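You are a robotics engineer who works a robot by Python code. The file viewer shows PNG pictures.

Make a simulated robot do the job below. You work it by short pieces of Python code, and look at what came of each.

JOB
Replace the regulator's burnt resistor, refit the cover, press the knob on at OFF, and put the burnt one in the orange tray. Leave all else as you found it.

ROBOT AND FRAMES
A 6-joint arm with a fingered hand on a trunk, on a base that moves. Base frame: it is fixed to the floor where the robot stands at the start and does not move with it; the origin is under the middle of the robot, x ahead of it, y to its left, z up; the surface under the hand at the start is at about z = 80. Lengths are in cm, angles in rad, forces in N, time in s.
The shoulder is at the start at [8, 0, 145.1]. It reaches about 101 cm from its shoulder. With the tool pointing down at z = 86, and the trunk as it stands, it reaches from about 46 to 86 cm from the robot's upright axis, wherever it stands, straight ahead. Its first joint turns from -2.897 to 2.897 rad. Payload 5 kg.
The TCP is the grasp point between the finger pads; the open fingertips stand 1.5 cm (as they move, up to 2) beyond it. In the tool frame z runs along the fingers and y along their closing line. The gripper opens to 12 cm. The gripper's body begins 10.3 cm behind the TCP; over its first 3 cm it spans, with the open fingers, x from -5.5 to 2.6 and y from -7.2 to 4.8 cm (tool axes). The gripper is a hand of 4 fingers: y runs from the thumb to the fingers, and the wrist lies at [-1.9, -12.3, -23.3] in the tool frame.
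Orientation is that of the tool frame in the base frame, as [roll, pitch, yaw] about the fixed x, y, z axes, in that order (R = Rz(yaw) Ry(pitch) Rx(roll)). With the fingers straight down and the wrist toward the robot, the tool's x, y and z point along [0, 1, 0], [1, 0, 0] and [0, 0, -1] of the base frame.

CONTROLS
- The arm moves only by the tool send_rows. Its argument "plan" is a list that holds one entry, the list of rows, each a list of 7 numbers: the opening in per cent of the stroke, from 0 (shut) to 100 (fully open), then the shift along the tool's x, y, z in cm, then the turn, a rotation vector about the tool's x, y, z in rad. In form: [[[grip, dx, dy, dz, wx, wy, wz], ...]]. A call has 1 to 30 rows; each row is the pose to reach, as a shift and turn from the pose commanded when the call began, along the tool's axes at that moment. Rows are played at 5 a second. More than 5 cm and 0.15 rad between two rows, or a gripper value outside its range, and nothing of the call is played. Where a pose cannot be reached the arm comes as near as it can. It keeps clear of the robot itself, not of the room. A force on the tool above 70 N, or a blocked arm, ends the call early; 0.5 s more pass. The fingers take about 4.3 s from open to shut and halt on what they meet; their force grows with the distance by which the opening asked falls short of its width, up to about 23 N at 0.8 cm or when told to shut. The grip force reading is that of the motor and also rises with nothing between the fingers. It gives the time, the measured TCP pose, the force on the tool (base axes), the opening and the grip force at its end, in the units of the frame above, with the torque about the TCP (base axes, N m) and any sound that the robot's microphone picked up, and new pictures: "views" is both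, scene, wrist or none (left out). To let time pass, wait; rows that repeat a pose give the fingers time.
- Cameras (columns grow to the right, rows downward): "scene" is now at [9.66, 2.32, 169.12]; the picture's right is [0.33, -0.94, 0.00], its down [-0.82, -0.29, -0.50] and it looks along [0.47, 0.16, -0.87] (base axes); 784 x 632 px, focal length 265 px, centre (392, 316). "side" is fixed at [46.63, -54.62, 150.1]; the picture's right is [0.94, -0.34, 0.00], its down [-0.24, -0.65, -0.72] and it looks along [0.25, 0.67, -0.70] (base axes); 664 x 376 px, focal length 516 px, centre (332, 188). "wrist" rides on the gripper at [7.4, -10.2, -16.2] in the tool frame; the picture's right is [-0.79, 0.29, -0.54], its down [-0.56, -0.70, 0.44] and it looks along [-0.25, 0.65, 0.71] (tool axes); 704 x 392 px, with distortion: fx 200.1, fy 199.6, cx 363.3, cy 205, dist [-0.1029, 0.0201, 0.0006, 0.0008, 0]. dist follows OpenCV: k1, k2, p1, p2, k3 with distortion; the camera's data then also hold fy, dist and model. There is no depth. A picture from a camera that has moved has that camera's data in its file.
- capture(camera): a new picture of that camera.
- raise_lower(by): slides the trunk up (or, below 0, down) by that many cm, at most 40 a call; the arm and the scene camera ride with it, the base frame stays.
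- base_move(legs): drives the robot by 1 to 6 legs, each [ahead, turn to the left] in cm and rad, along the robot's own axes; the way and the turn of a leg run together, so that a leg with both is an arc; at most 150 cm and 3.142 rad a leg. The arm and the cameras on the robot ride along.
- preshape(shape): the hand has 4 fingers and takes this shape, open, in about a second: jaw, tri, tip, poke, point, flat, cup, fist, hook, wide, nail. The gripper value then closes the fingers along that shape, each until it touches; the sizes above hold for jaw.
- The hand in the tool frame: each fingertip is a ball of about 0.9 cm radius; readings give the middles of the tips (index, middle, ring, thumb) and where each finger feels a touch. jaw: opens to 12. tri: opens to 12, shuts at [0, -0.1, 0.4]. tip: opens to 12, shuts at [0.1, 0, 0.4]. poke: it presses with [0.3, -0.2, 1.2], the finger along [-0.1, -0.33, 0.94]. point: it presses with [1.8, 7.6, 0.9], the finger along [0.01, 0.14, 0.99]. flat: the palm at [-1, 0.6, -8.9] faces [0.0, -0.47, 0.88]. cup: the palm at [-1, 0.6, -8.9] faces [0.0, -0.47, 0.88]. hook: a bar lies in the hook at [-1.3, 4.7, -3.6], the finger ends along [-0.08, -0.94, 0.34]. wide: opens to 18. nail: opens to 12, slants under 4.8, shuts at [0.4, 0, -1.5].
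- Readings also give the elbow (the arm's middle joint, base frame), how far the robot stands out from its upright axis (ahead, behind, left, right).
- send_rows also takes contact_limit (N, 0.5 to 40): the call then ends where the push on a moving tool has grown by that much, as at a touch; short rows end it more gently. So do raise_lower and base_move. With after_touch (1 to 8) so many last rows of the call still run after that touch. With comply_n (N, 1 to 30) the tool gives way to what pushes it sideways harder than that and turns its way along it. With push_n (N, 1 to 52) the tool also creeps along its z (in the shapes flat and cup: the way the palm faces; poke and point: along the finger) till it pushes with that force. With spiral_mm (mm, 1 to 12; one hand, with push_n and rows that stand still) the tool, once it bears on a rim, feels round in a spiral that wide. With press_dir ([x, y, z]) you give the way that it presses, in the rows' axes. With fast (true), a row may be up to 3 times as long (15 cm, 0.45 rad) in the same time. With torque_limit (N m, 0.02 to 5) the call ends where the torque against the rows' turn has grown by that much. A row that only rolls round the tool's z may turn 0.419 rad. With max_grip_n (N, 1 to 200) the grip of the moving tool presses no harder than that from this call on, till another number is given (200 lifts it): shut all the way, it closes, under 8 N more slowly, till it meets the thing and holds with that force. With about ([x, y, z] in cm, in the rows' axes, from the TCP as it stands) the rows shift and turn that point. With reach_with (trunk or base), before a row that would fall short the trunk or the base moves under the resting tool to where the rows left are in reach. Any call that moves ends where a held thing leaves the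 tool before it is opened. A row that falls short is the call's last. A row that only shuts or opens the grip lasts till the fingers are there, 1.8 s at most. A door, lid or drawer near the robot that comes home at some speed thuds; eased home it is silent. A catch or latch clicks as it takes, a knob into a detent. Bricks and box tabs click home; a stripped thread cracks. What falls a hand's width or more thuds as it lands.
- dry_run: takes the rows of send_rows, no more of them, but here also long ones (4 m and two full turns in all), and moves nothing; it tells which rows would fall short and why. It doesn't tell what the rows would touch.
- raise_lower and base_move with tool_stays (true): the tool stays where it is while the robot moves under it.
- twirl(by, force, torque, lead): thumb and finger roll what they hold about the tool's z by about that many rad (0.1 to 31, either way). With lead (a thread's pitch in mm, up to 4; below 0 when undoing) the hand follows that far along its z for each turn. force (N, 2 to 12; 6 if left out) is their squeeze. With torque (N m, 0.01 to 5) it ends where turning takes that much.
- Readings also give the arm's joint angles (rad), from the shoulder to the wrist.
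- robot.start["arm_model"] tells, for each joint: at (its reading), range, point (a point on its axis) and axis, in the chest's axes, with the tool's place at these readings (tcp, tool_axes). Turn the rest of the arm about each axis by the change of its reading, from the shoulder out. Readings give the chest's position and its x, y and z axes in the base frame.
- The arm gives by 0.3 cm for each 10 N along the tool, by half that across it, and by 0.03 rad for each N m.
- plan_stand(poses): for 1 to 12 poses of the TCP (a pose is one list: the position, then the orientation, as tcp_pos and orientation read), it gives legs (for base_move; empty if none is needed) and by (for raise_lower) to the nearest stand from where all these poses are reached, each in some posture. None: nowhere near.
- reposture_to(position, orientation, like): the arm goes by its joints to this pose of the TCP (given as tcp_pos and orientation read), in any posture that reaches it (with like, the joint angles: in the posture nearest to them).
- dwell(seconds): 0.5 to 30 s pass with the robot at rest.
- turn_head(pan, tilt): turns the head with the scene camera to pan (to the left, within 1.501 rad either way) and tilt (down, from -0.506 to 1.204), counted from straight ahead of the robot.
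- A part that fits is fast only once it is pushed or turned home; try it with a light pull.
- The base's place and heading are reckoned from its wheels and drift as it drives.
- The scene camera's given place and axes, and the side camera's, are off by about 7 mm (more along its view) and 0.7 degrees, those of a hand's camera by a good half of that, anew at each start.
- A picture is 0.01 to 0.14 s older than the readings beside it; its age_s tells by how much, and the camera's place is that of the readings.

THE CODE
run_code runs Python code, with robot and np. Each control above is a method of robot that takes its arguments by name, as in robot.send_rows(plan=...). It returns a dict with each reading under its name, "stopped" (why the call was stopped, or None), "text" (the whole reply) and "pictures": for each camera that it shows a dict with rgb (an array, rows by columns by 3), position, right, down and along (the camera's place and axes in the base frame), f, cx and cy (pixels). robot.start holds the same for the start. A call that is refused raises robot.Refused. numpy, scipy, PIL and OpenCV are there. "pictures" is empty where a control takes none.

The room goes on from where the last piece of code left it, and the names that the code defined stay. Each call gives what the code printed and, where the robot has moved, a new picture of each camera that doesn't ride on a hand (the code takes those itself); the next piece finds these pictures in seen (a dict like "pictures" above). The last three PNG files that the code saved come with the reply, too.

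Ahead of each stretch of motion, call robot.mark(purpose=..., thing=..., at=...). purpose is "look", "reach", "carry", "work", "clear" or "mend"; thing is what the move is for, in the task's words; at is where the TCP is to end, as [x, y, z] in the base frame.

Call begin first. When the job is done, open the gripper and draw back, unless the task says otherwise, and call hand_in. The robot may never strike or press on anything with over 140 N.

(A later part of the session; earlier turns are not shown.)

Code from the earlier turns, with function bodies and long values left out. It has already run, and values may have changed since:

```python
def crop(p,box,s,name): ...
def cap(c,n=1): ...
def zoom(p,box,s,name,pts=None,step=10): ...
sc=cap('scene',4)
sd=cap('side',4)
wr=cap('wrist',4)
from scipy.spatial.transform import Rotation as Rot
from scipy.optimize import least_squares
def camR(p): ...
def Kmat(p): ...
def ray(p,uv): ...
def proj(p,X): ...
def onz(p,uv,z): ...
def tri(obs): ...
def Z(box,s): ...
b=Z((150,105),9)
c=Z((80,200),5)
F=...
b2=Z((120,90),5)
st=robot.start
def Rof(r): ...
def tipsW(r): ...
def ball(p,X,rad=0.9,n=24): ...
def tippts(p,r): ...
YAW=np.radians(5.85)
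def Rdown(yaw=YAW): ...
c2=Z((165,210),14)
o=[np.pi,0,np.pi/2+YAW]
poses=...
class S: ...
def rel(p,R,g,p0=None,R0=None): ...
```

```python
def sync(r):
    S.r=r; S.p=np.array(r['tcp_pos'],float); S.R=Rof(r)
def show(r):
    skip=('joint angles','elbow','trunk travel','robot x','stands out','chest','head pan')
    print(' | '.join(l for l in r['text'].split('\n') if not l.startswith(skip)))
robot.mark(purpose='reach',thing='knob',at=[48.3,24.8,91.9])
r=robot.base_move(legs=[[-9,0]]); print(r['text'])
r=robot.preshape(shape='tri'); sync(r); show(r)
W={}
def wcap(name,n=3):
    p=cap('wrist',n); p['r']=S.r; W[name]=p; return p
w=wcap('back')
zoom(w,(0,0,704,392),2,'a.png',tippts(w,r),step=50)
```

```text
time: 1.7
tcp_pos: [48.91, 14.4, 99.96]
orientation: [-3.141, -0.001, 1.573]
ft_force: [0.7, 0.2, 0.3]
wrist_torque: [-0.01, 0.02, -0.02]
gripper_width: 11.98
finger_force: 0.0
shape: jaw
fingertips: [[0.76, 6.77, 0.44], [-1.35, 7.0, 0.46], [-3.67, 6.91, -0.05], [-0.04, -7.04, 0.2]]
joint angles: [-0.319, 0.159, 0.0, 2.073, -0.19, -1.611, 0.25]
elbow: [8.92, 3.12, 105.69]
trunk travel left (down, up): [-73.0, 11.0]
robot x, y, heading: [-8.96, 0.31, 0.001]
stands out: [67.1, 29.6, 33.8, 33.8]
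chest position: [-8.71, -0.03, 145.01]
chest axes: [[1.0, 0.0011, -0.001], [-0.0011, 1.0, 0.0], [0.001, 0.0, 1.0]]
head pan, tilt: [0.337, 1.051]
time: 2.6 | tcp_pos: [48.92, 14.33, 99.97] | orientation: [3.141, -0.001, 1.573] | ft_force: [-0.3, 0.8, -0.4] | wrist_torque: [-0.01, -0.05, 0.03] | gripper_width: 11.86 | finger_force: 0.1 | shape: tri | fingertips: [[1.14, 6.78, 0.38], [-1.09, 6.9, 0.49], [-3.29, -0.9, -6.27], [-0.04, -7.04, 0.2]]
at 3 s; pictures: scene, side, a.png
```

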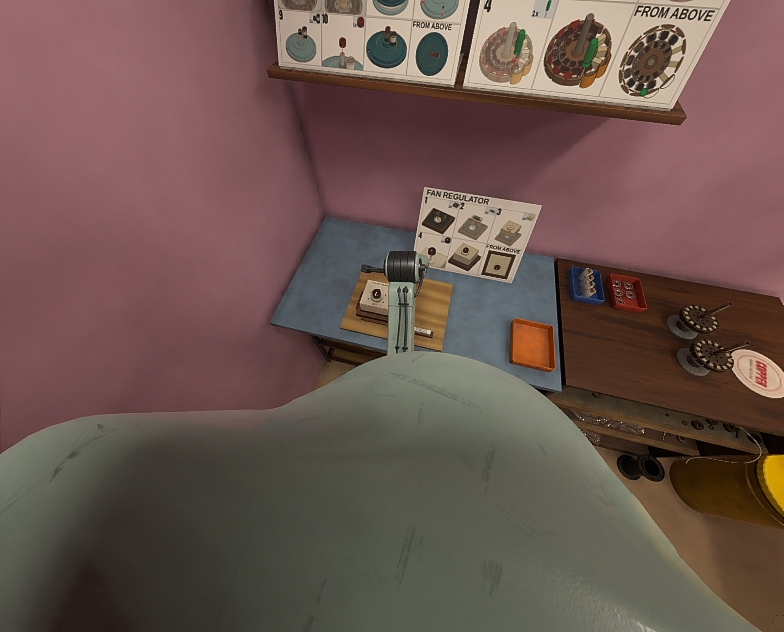

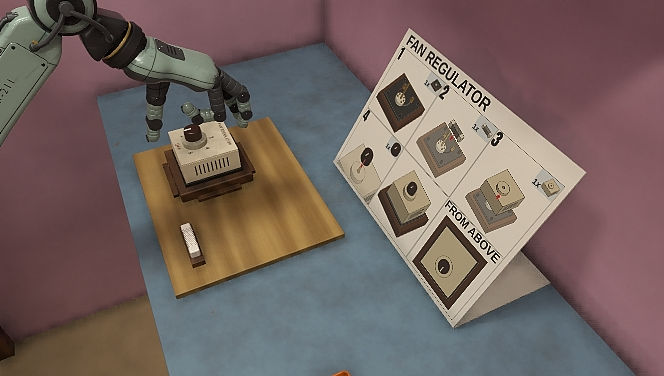

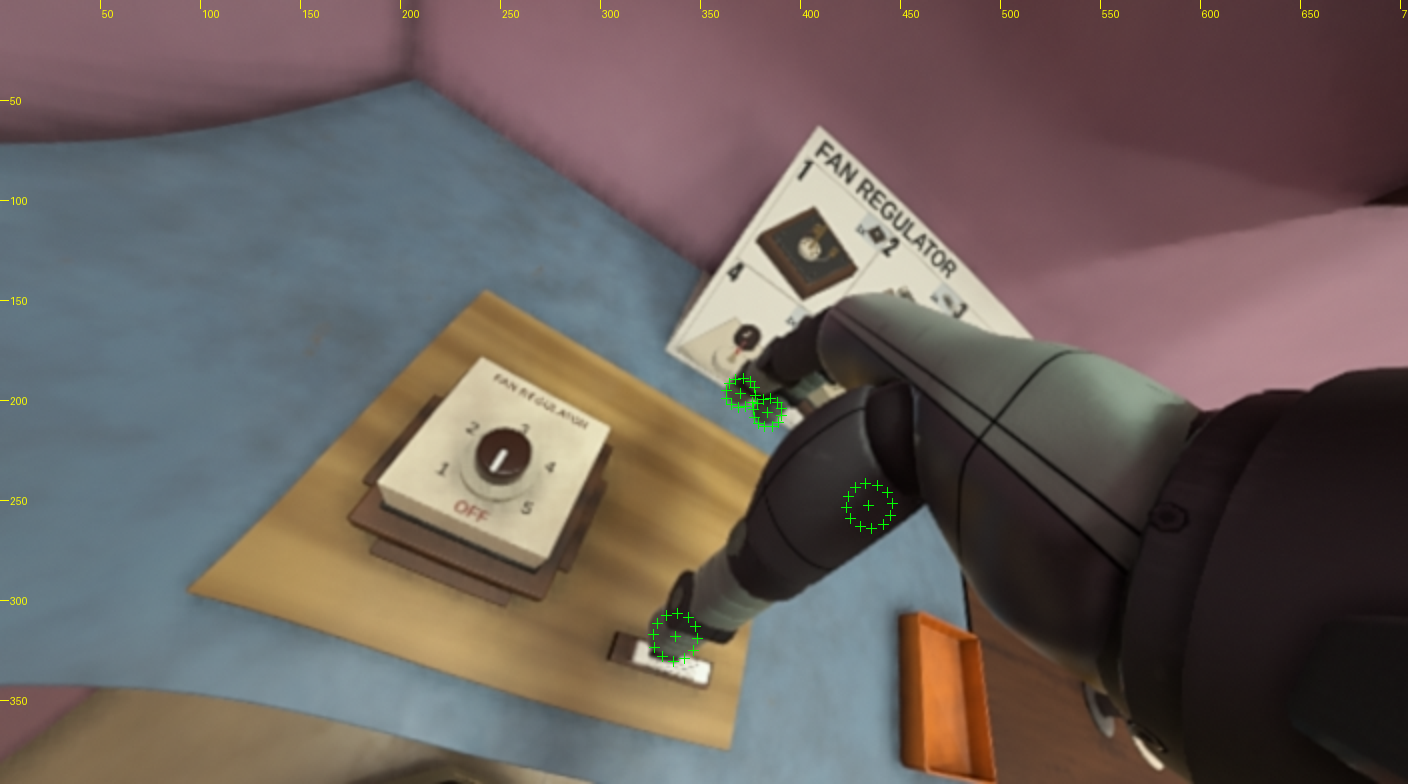

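```python
from scipy.spatial.transform import Slerp
def path_rows(wps,R=None,g=None,v=12.,blend=2.0,hold=0,nmin=3,gspan=(0,1),rspan=(0,1)):
    """smooth path from the commanded pose through wps (base frame); g in cm"""
    R=S.R if R is None else R; gp=S.g if g is None else float(np.clip(g/12*100,0,100))
    pts=[S.p.copy()]+[np.array(w,float) for w in wps]; dense=[pts[0]]
    for i in range(1,len(pts)-1):
        a_,b_,c_=pts[i-1:i+2]; la=np.linalg.norm(b_-a_); lc=np.linalg.norm(c_-b_)
        p0=b_+(a_-b_)*min(blend,la*.5)/la; p2=b_+(c_-b_)*min(blend,lc*.5)/lc
        for t in np.linspace(0,1,12): dense.append((1-t)**2*p0+2*t*(1-t)*b_+t*t*p2)
    dense.append(pts[-1]); dense=np.array(dense)
    s=np.r_[0,np.cumsum(np.linalg.norm(np.diff(dense,axis=0),axis=1))]; L=s[-1]
    ang=Rot.from_matrix(S.R.T@R).magnitude()
    n=int(np.clip(np.ceil(max(L/v*5,ang/0.085,L/3.0)),nmin,30-hold))
    sl=Slerp([0,1],Rot.from_matrix([S.R,R])); rows=[]
    for i in range(1,n+1):
        t=i/n; u=(1-np.cos(np.pi*t))/2
        p=np.array([np.interp(u*L,s,dense[:,k]) for k in range(3)])
        ug=np.clip((t-gspan[0])/(gspan[1]-gspan[0]),0,1); ur=np.clip((u-rspan[0])/(rspan[1]-rspan[0]),0,1)
        rows.append(rel(p,sl(ur).as_matrix(),np.clip(S.g+(gp-S.g)*ug,0,100)))
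    rows+= [rows[-1]]*hold
    return rows,pts[-1],R,gp
def go(wps,R=None,g=None,v=12.,blend=2.0,hold=0,nmin=3,gspan=(0,1),rspan=(0,1),**kw):
    rows,p,R,gp=path_rows(wps,R,g,v,blend,hold,nmin,gspan,rspan)
    r=robot.send_rows(plan=[rows],**kw); S.g=gp; S.r=r
    if r['stopped'] or 'push_n' in kw or 'comply_n' in kw: sync(r)
    else: S.p=p;S.R=R
    show(r); print('   cmd',S.p,'err',np.array(r['tcp_pos'])-S.p,Rot.from_matrix(Rof(r)@S.R.T).as_rotvec()); return r
def grip(g,n=1,**kw):
    gp=float(np.clip(g/12*100,0,100)); r=robot.send_rows(plan=[[[gp,0,0,0,0,0,0]]*n],**kw); S.g=gp; S.r=r; show(r); print('   tips',tipsW(r).round(2).tolist()); return r
r=go([[48.3,24.8,96.5]],Rdown(),g=6,v=6)
w=wcap('hk')
zoom(w,(270,190,430,330),8,'a.png',tippts(w,r))
zoom(W['back'],(165,165,325,315),8,'b.png')
```

```text
time: 5.1 | tcp_pos: [48.19, 24.65, 96.68] | orientation: [-3.138, -0.003, 1.672] | ft_force: [0.5, -0.2, -0.4] | wrist_torque: [-0.03, 0.03, 0.02] | gripper_width: 6.43 | finger_force: 0.1 | shape: tri | fingertips: [[1.11, 4.02, 0.49], [-1.13, 3.85, 0.54], [-3.36, -0.87, -6.55], [0.07, -4.24, 0.46]] | joints allow a turn about the tool's z of: [1.047, -1.92]
   cmd [48.3 24.8 96.5] err [-0.11 -0.15  0.18] [ 0.003  0.004 -0.001]
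at 5 s; pictures: scene, side, a.png, b.png
```

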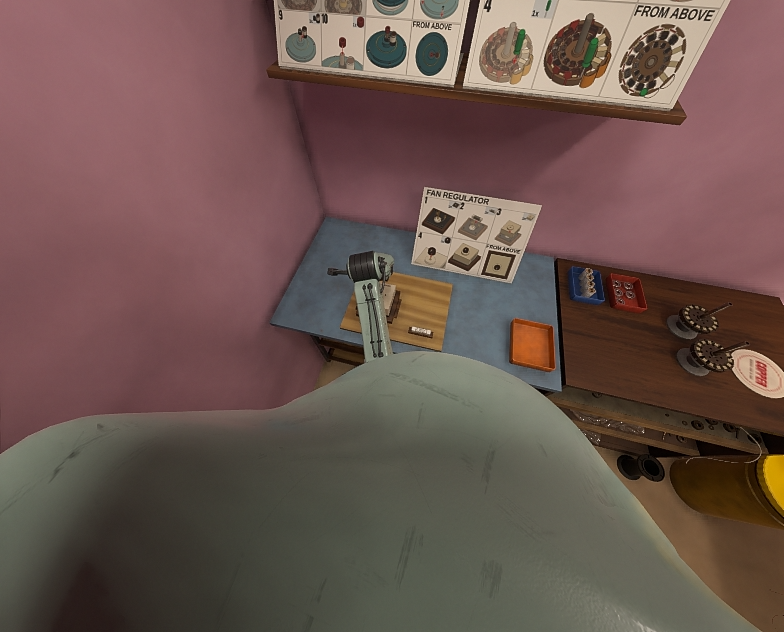

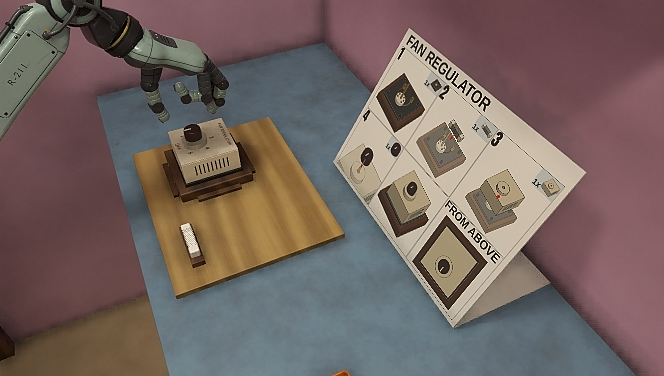

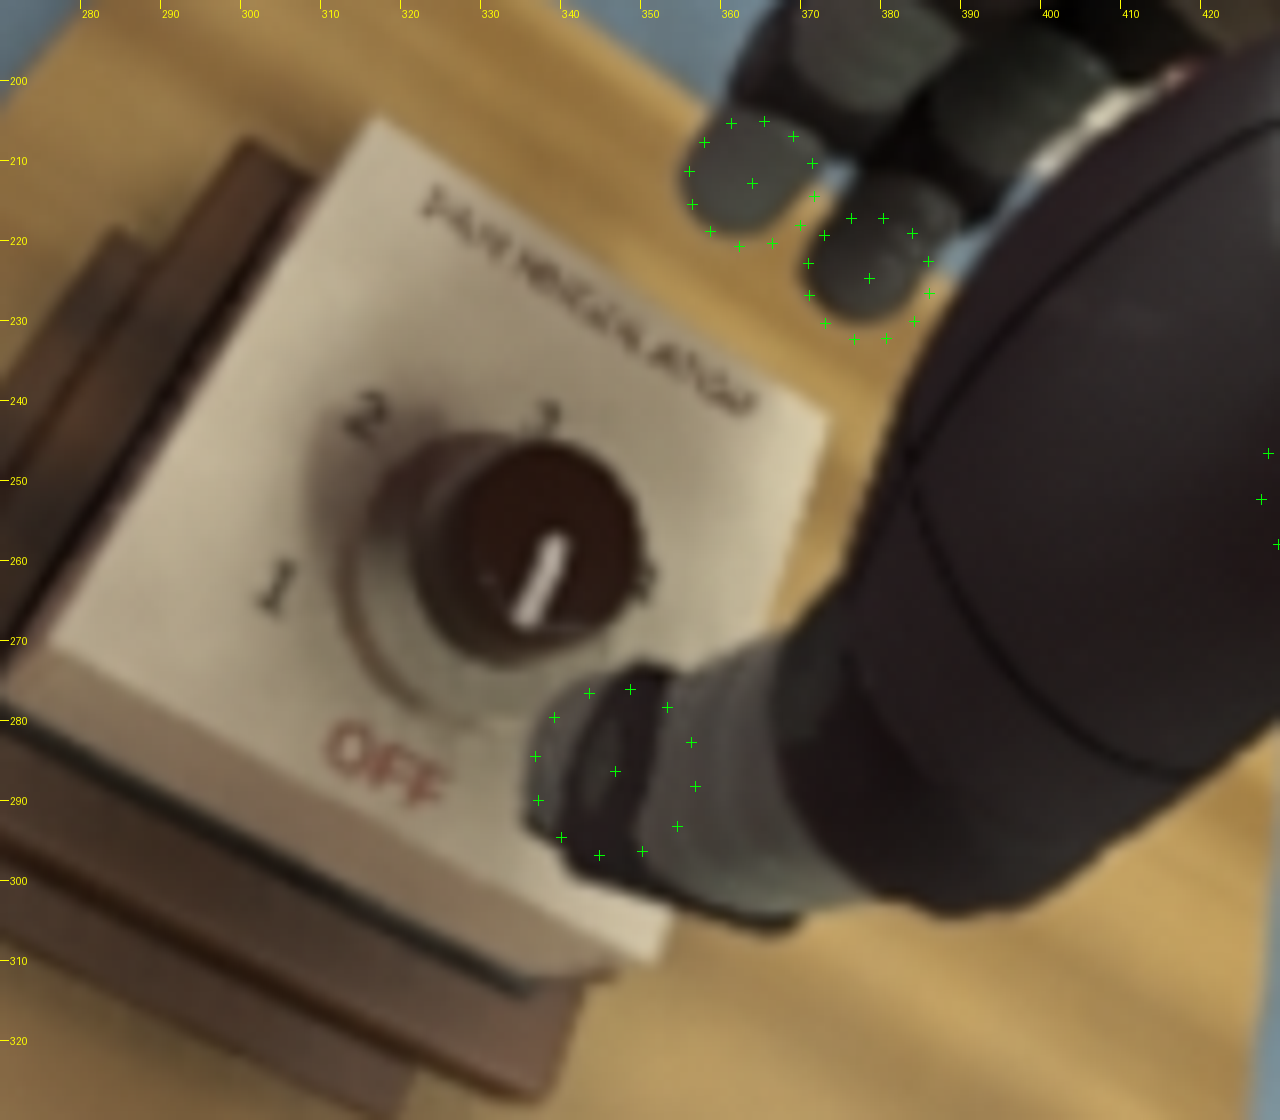

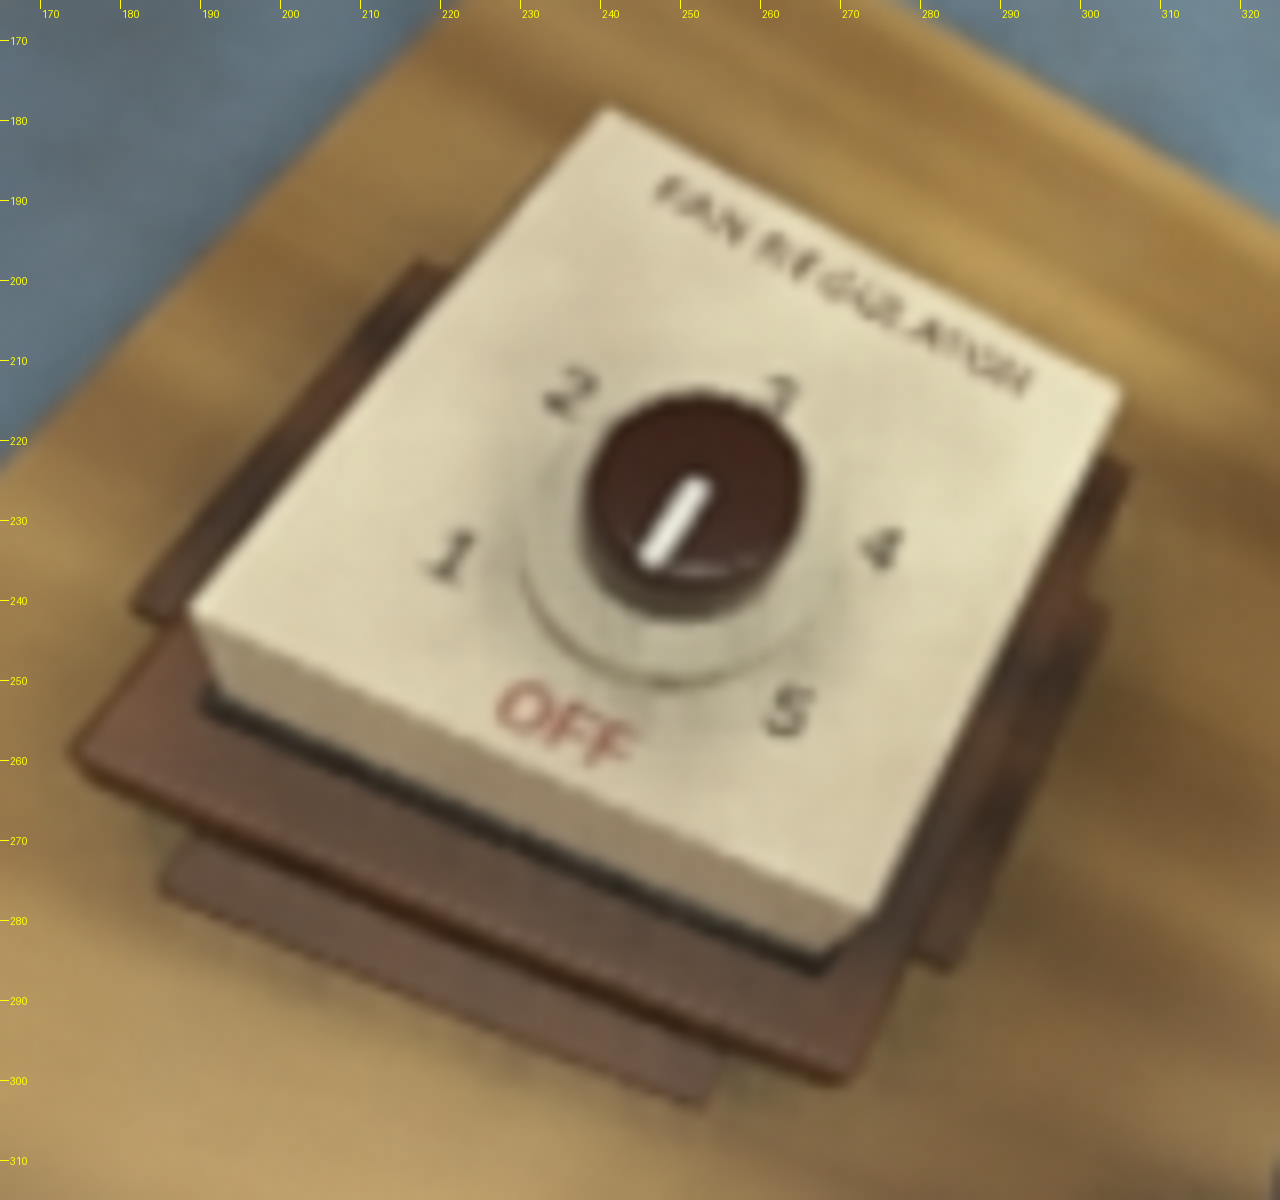

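```python
h=Z((270,190),8); k=Z((165,165),8); wh=W['hk']; wb=W['back']
G={'NL':(h(49,640),k(188,607)),'NR':(h(657,965),k(872,914)),'FR':(h(832,418),k(1125,388)),'FL':(h(375,113),k(607,102)),'knob':(h(557,537),k(701,480)),'knobtip':(h(523,628),k(647,567)),
'OFF':(h(388,768),k(567,725)),'1':(h(277,588),k(450,557)),'baseNR':(h(545,1100),k(850,1080))}
for n,v in G.items():
    print(n,tri([(wh,v[0]),(wb,v[1])]),tri([(wh,v[0]),(wb,v[1]),(wr,F[n][2])]),tri([(wh,v[0]),(wb,v[1]),(sd,F[n][1])]))
def corr(p,d):
    q=dict(p); M=camR(p); q['position']=p['position']+M@d[:3]; M=M@Rot.from_rotvec(d[3:]).as_matrix()
    q['right'],q['down'],q['along']=M.T; return q
names=list(G)
tipobs=[(wh,tipsW(wh['r'])[0],h(741,175)),(wh,tipsW(wh['r'])[1],h(861,265)),(wh,tipsW(wh['r'])[3],h(606,765)),(wr,tipsW(st)[0],(371.3,196.7)),(wr,tipsW(st)[1],(385,206)),(wr,tipsW(st)[3],(335.5,316.5))]
def res(x):
    dw,ds,dc,od=x[:6],x[6:12],x[12:18],x[18:21]; X=x[21:].reshape(-1,3); out=[dw[:3]/.25,dw[3:]/.004,ds[:3]/.5,ds[3:]/.007,dc[:3]/.5,dc[3:]/.007,od/np.array([.2,.15,.05])]
    for p,d,obs,sh in [(wh,dw,[G[n][0] for n in names],0),(wb,dw,[G[n][1] for n in names],0),(wr,dw,[F[n][2] for n in names],1),(sd,ds,[F[n][1] for n in names],1),(sc,dc,[F[n][0] for n in names],1)]:
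        out.append(((proj(corr(p,d),X+sh*od)-np.array(obs))/.5).ravel())
    for p,T,uv in tipobs: out.append((proj(corr(p,dw),T)[0]-uv)/1.2)
    return np.concatenate(out)
x0=np.r_[np.zeros(21),np.concatenate([tri([(wh,G[n][0]),(wb,G[n][1])])[0] for n in names])]
so=least_squares(res,x0); print(so.cost,so.x[:6],so.x[6:12],so.x[12:18],so.x[18:21])
XX=dict(zip(names,so.x[21:].reshape(-1,3))); print(XX)
DW,DS,DC=so.x[:6],so.x[6:12],so.x[12:18]
for p in (wh,wb): print(Rof(p['r']).T@(p['position']-p['r']['tcp_pos']), Rot.from_matrix(Rof(p['r']).T@camR(p)).as_rotvec())
print(Rof(st).T@(wr['position']-st['tcp_pos']), Rot.from_matrix(Rof(st).T@camR(wr)).as_rotvec())
print(robot.capture(camera='wrist')['text'])
```

```text
NL (array([43.678, 29.811, 88.962]), array([0.019, 0.019])) (array([43.76 , 29.818, 88.641]), array([0.031, 0.09 , 0.067])) (array([43.863, 29.853, 88.925]), array([0.194, 0.157, 0.35 ]))
NR (array([44.712, 19.286, 88.789]), array([0.002, 0.002])) (array([44.771, 19.204, 88.591]), array([0.013, 0.065, 0.053])) (array([44.902, 19.322, 88.829]), array([0.199, 0.196, 0.396]))
FR (array([55.23 , 20.329, 88.784]), array([0.034, 0.034])) (array([55.424, 20.223, 88.512]), array([0.035, 0.101, 0.081])) (array([55.422, 20.359, 88.789]), array([0.204, 0.136, 0.339]))
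FL (array([54.234, 30.853, 88.827]), array([0.047, 0.047])) (array([54.418, 30.879, 88.559]), array([0.06 , 0.081, 0.046])) (array([54.47 , 30.932, 88.785]), array([0.234, 0.14 , 0.37 ]))
knob (array([48.07 , 24.97 , 91.961]), array([0.02, 0.02])) (array([48.11 , 24.933, 91.862]), array([0.01 , 0.058, 0.059])) (array([48.186, 25.018, 92.089]), array([0.184, 0.145, 0.327]))
knobtip (array([46.559, 24.791, 92.059]), array([0.002, 0.002])) (array([46.663, 24.744, 91.817]), array([0.024, 0.081, 0.061])) (array([46.751, 24.837, 92.11 ]), array([0.206, 0.202, 0.408]))
OFF (array([44.904, 24.669, 88.93 ]), array([0.013, 0.013])) (array([44.975, 24.626, 88.7  ]), array([0.024, 0.07 , 0.053])) (array([45.058, 24.716, 89.079]), array([0.206, 0.179, 0.383]))
1 (array([46.145, 27.553, 88.967]), array([0.003, 0.003])) (array([46.254, 27.543, 88.674]), array([0.032, 0.078, 0.054])) (array([46.242, 27.578, 89.022]), array([0.115, 0.108, 0.223]))
baseNR (array([43.251, 17.629, 83.331]), array([0.028, 0.028])) (array([43.337, 17.473, 82.917]), array([0.034, 0.112, 0.082])) (array([43.395, 17.696, 83.492]), array([0.145, 0.199, 0.34 ]))
11.768732084504547 [ 0.06   0.09   0.12  -0.001  0.001 -0.001] [-0.15   0.242 -0.221 -0.003 -0.    -0.   ] [-0.012  0.575  0.254 -0.01   0.     0.003] [ 0.11  -0.128  0.009]
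{'NL': array([43.733, 29.65 , 88.731]), 'NR': array([44.744, 19.11 , 88.681]), 'FR': array([55.271, 20.134, 88.697]), 'FL': array([54.289, 30.695, 88.703]), 'knob': array([48.032, 24.806, 91.974]), 'knobtip': array([46.614, 24.621, 91.949]), 'OFF': array([44.934, 24.503, 88.874]), '1': array([46.187, 27.385, 88.806]), 'baseNR': array([43.303, 17.415, 83.223])}
[  7.395 -10.147 -16.042] [-0.608  0.839  2.454]
[  7.479 -10.204 -16.229] [-0.61   0.837  2.454]
[  7.318 -10.169 -16.169] [-0.61   0.84   2.452]
taken
at 5 s; pictures: none, as the robot has not moved
```

```python
YAW=np.radians(5.5)
def Rdown(yaw=None): return Rot.from_euler('xyz',[np.pi,0,np.pi/2+(YAW if yaw is None else yaw)]).as_matrix()
ex=np.array([np.cos(YAW),np.sin(YAW),0]); ey=np.array([-np.sin(YAW),np.cos(YAW),0])
def circ(cx,cy,z,rad,n=16):
    t=np.linspace(0,2*np.pi,n,endpoint=False); return np.c_[cx+rad*np.cos(t),cy+rad*np.sin(t),np.full(n,z)]
K=np.array([47.98,24.76])
M=np.vstack([circ(*K,91.9,1.5),circ(*K,90.0,1.55),circ(*K,88.7,2.3,24)])
sd1=cap('side',4)
zoom(wh,(300,230,365,295),14,'a.png',proj(corr(wh,DW),M))
zoom(sd1,(170,115,220,160),20,'b.png',proj(corr(sd1,DS),M+so.x[18:21]))
zoom(wb,(220,200,280,260),14,'c.png',proj(corr(wb,DW),M))
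```

```text
at 5 s; pictures: a.png, b.png, c.png
```

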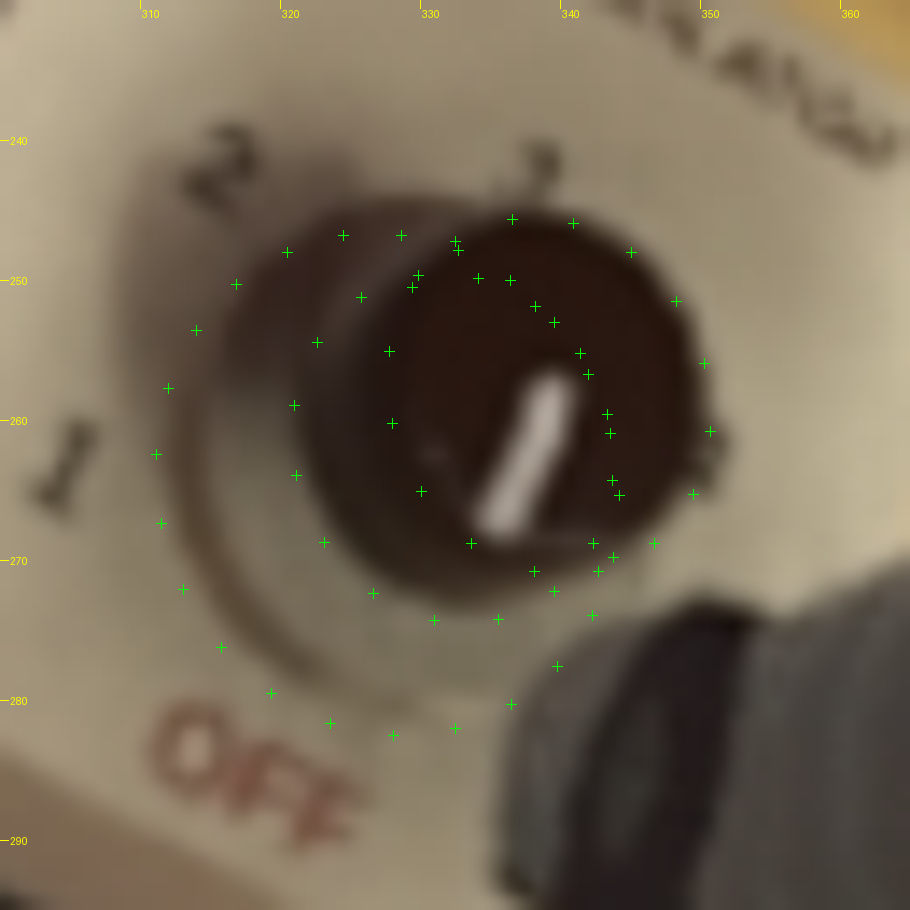

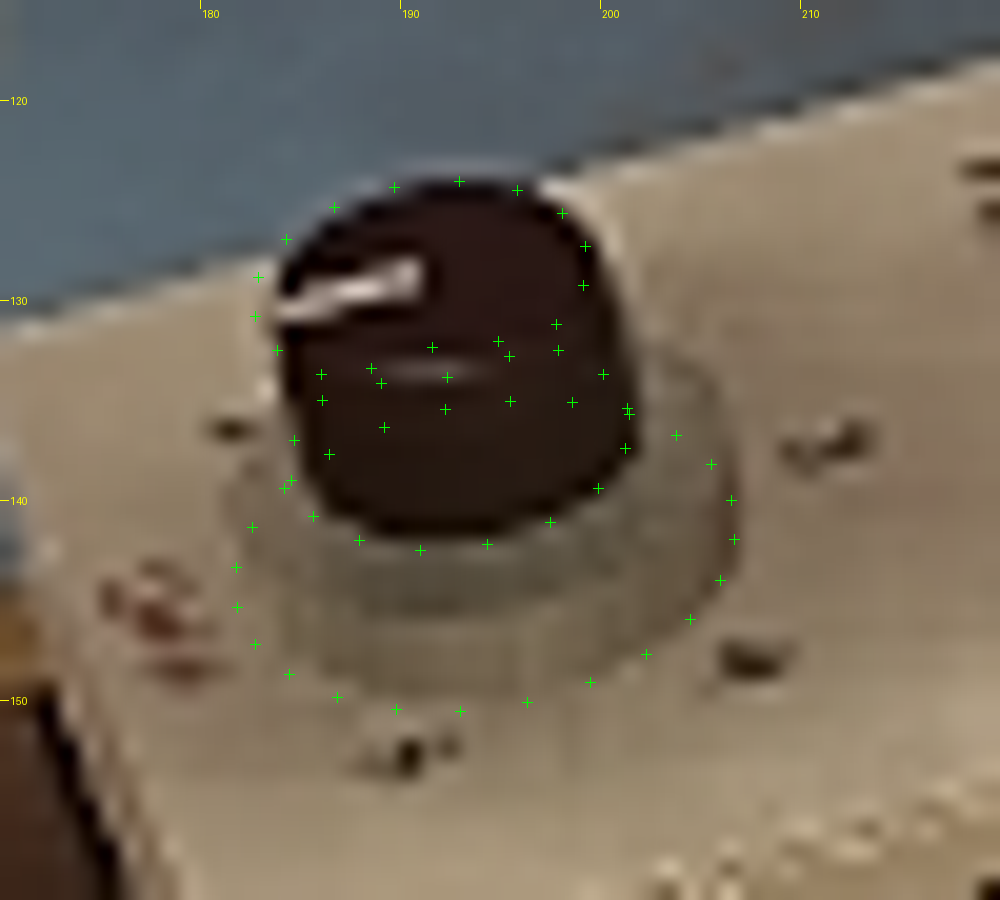

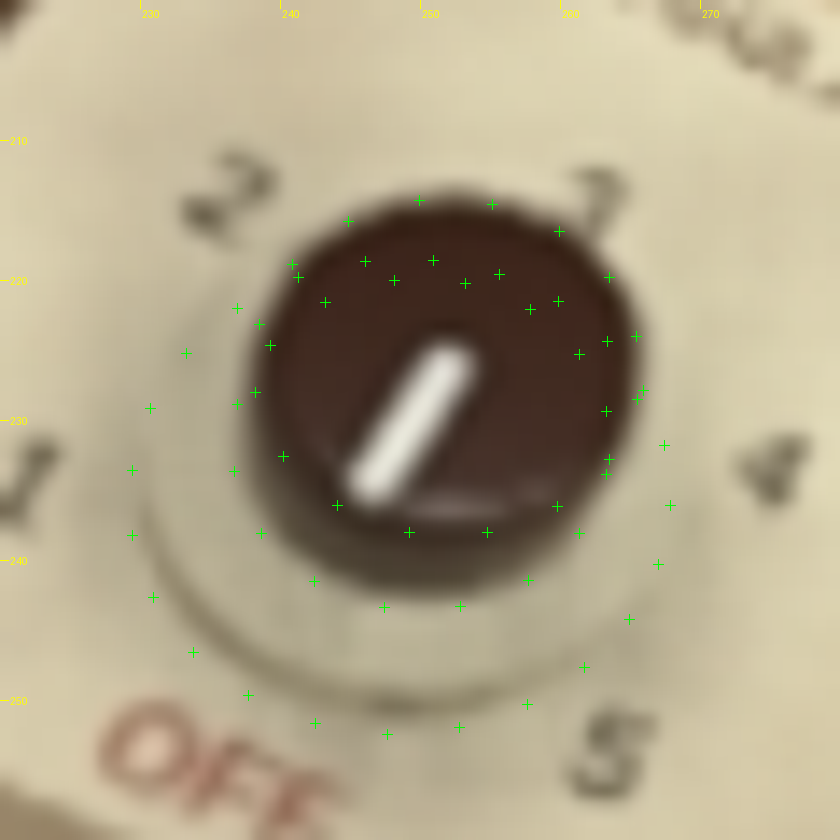

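```python
K=np.array([48.05,24.77])
robot.mark(purpose='reach',thing='knob',at=[*K,91.5])
r=go([[*K,91.5]],Rdown(),g=4.0,v=5)
w=wcap('k_open')
r=grip(0,n=2,max_grip_n=18)
w2=wcap('k_shut')
zoom(w,(320,200,410,300),9,'a.png',tippts(corr(w,DW),w['r']))
zoom(w2,(320,200,410,300),9,'b.png',tippts(corr(w2,DW),r))
```

```text
time: 6.8 | tcp_pos: [48.05, 24.68, 91.59] | orientation: [-3.138, -0.003, 1.672] | ft_force: [-0.5, 0.2, -1.1] | wrist_torque: [-0.02, 0.05, 0.0] | gripper_width: 4.13 | finger_force: 0.0 | shape: tri | fingertips: [[1.15, 2.91, 0.41], [-1.11, 2.87, 0.36], [-3.31, -0.86, -6.61], [-0.02, -2.94, 0.3]] | joints allow a turn about the tool's z of: [1.396, -2.443]
   cmd [48.05 24.77 91.5 ] err [ 0.   -0.09  0.09] [0.003 0.004 0.005]
time: 8.5 | tcp_pos: [48.03, 24.68, 91.56] | orientation: [-3.138, -0.005, 1.673] | ft_force: [-0.8, -1.1, -0.4] | mean force: [0.26, 0.07, 0.14] | wrist_torque: [0.05, 0.08, 0.04] | gripper_width: 2.29 | finger_force: 18.4 | shape: tri | fingertips: [[1.07, 2.0, 0.47], [-1.25, 1.81, 0.45], [-3.27, -0.71, -7.42], [-0.04, -2.31, 0.32]] | touch: [[0.82, 1.45, 0.5], [-0.77, 1.3, 0.3], -, [0.07, -1.58, 0.47]] | joints allow a turn about the tool's z of: [1.396, -2.443]
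   tips [[49.91, 25.95, 91.09], [49.96, 23.62, 91.1], [47.69, 21.32, 98.97], [45.73, 24.41, 91.25]]
at 9 s; pictures: scene, side, a.png, b.png
```

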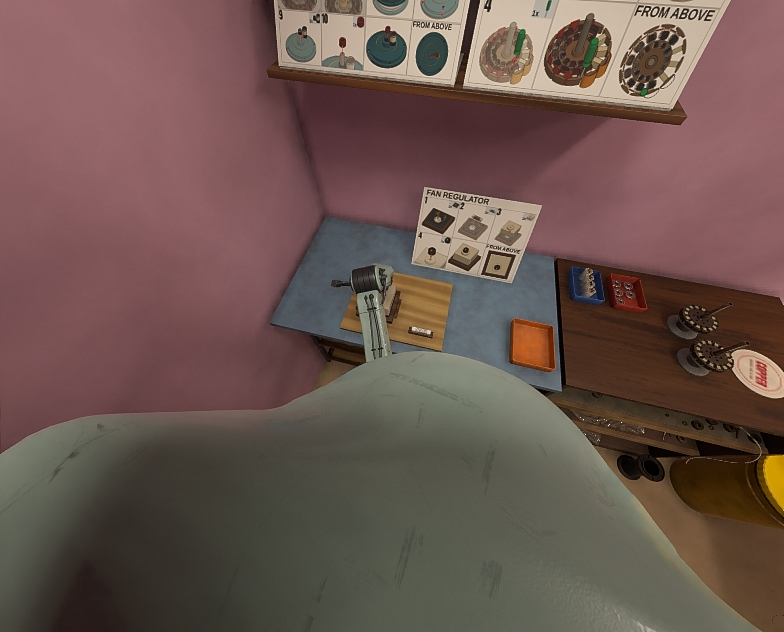

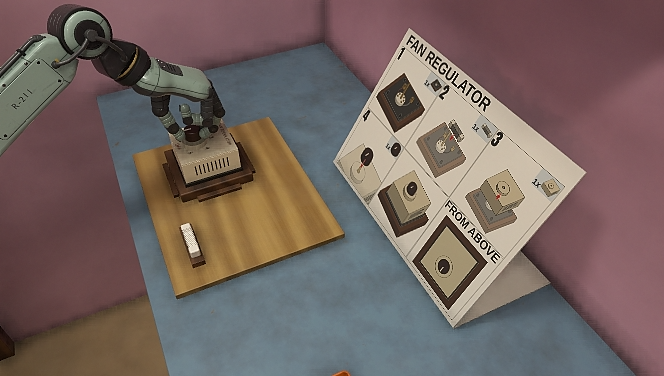

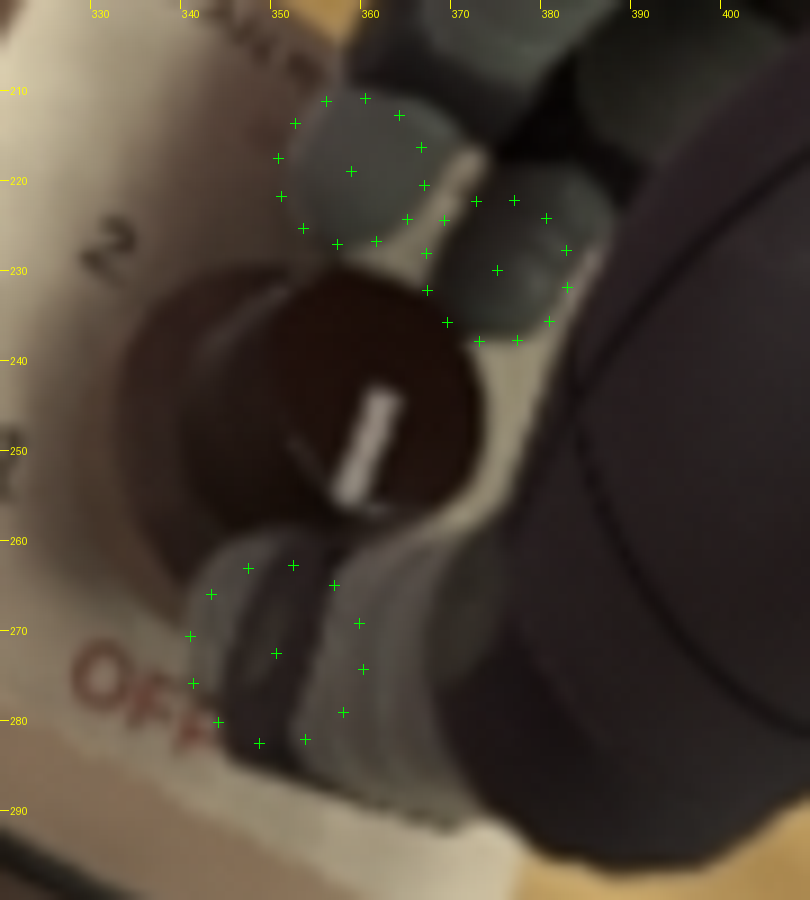

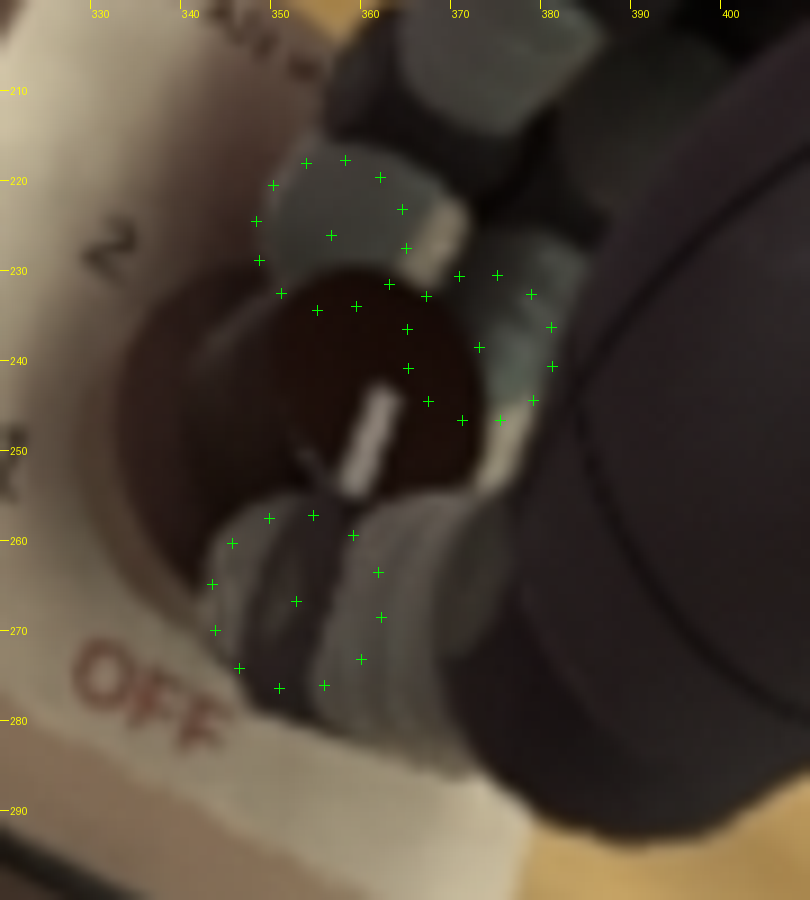

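```python
KN=dict(cmd=S.p.copy(),R=S.R.copy(),r=S.r)
robot.mark(purpose='work',thing='knob',at=[*K,95.5])
r=go([[*K,95.5]],v=2.0,contact_limit=28)
w=wcap('k_up'); s_=cap('side',3)
zoom(w,(290,200,410,310),9,'a.png')
zoom(s_,(150,80,270,200),8,'b.png')
```

```text
time: 10.9 | tcp_pos: [48.3, 24.79, 95.5] | orientation: [-3.138, -0.005, 1.672] | ft_force: [0.4, 1.0, -0.3] | wrist_torque: [-0.01, 0.01, -0.04] | gripper_width: 2.26 | finger_force: 18.2 | shape: tri | fingertips: [[1.07, 2.0, 0.47], [-1.25, 1.81, 0.45], [-3.28, -0.6, -7.81], [-0.04, -2.31, 0.32]] | touch: [[0.79, 1.51, 0.51], [-0.81, 1.35, 0.45], -, [0.1, -1.55, 0.44]] | joints allow a turn about the tool's z of: [1.222, -2.094] | heard: pop
   cmd [48.05 24.77 95.5 ] err [0.25 0.02 0.  ] [0.005 0.004 0.005]
at 11 s; pictures: scene, side, a.png, b.png
```

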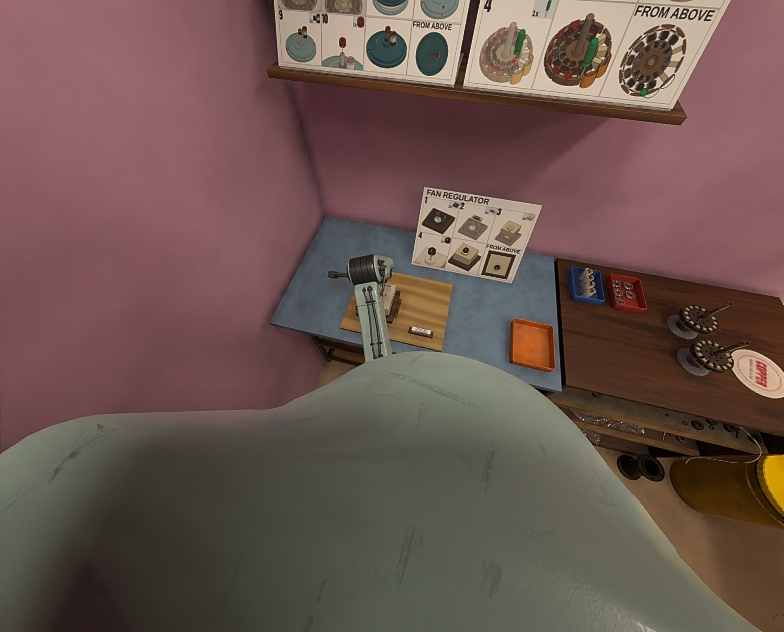

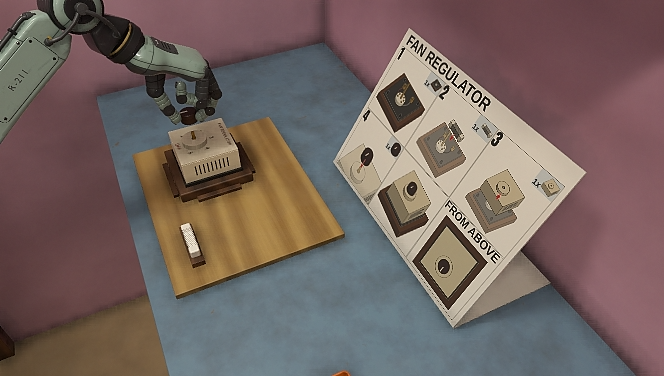

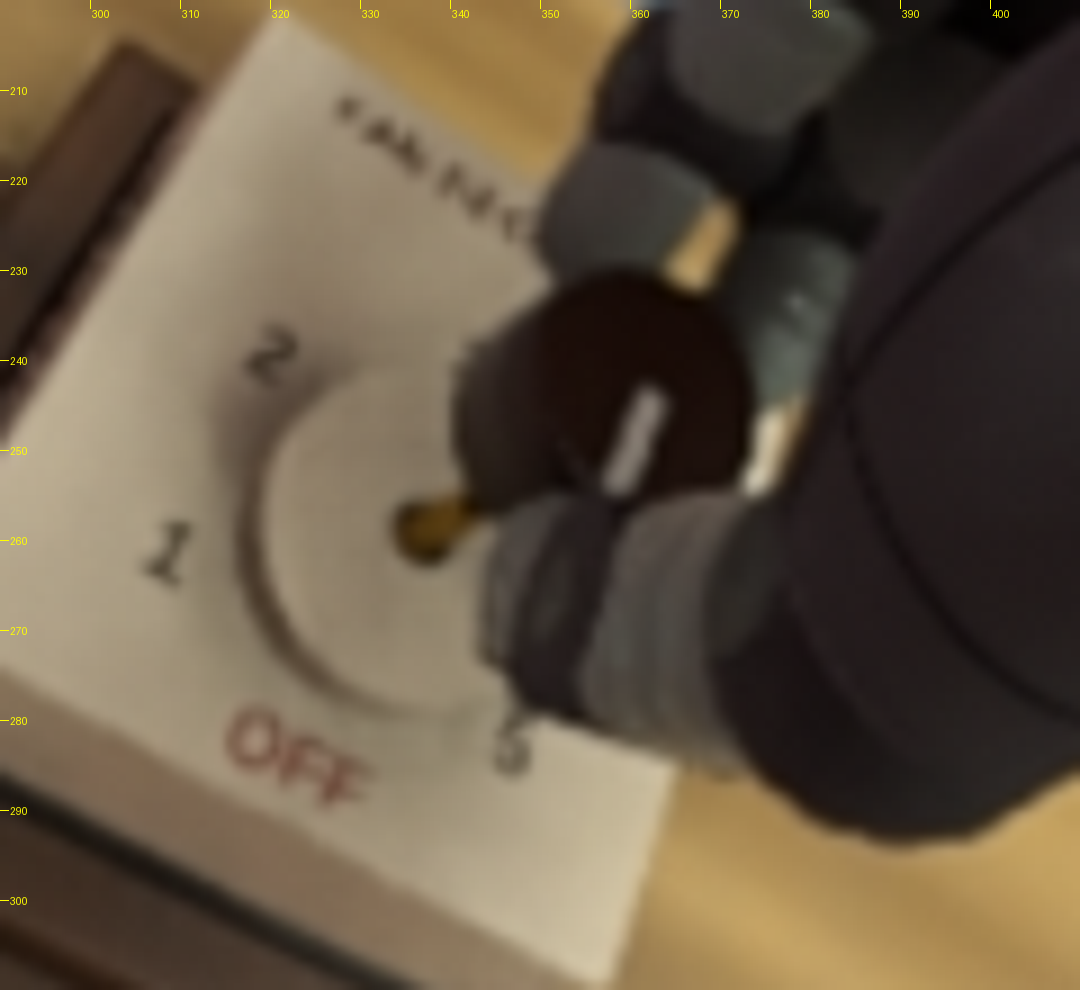

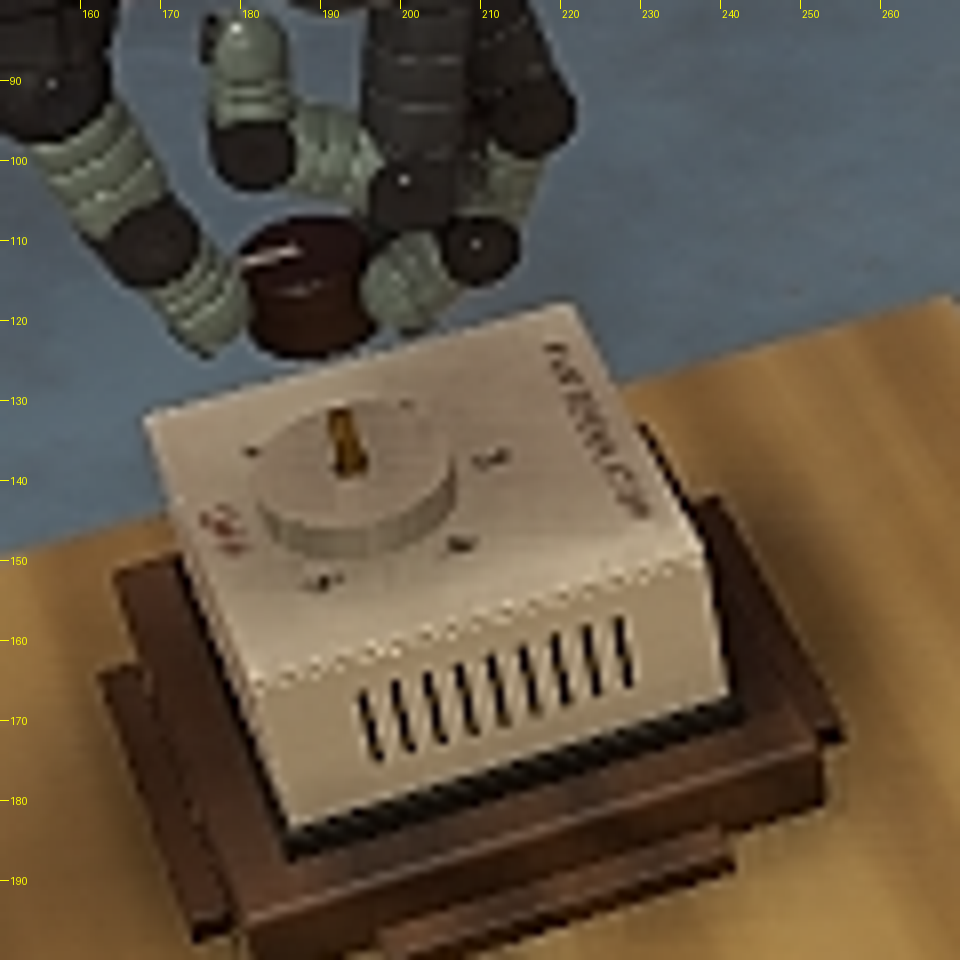

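```python
OD=so.x[18:21]
def cw(p): return corr(p,DW)
def cs(p):
    q=corr(p,DS); q['position']=q['position']-OD; return q
print('board',tri([(cw(wb),(243,145)),(cs(sd),b(1068,106))]),tri([(cw(wb),(94,294.5)),(cs(sd),b2(63,325))]),tri([(cw(wb),(365,375)),(cs(sd),b2(280,1033))]))
KP=np.array([51.0,12.3])
robot.mark(purpose='carry',thing='knob',at=[*KP,82.8])
r=go([[*KP,95.0],[*KP,83.8]],v=12,blend=5)
r=go([[*KP,82.3]],v=1.2,contact_limit=2.5)
w=wcap('k_down'); s_=cap('side',3)
zoom(w,(250,150,470,392),5,'a.png')
zoom(s_,(150,130,290,280),7,'b.png')
```

```text
board (array([65.141, 37.748, 81.21 ]), array([0.119, 0.119])) (array([35.643, 35.044, 81.038]), array([0.015, 0.015])) (array([39.158, -2.731, 81.047]), array([0.021, 0.021]))
time: 13.1 | tcp_pos: [50.72, 12.41, 83.88] | orientation: [-3.14, 0.004, 1.663] | ft_force: [1.0, 0.3, 0.1] | wrist_torque: [0.02, -0.01, -0.01] | gripper_width: 2.26 | finger_force: 17.8 | shape: tri | fingertips: [[1.07, 2.0, 0.47], [-1.25, 1.81, 0.45], [-3.28, -0.6, -7.81], [-0.04, -2.31, 0.32]] | touch: [[0.82, 1.48, 0.45], [-0.74, 1.33, 0.4], -, [0.11, -1.6, 0.43]] | joints allow a turn about the tool's z of: [2.793, -2.618]
   cmd [51.  12.3 83.8] err [-0.28  0.11  0.08] [-0.004  0.001 -0.004]
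time: 15.0 | tcp_pos: [51.04, 12.46, 82.73] | orientation: [-3.14, 0.002, 1.663] | ft_force: [-0.3, 0.3, 0.2] | wrist_torque: [0.01, 0.0, 0.0] | gripper_width: 2.27 | finger_force: 17.8 | shape: tri | fingertips: [[1.07, 2.0, 0.47], [-1.25, 1.81, 0.45], [-3.34, -0.52, -7.8], [-0.09, -2.25, 0.29]] | touch: [[0.83, 1.52, 0.6], [-0.84, 1.36, 0.34], -, [-0.02, -1.63, 0.43]] | joints allow a turn about the tool's z of: [2.443, -2.443] | stopped in row 7: the force on the tool changed by as much as was asked; the commanded pose now lies on the row's line, as far along as the tool got
   cmd [51.04 12.46 82.73] err [0. 0. 0.] [0. 0. 0.]
at 15 s; pictures: scene, side, a.png, b.png
```

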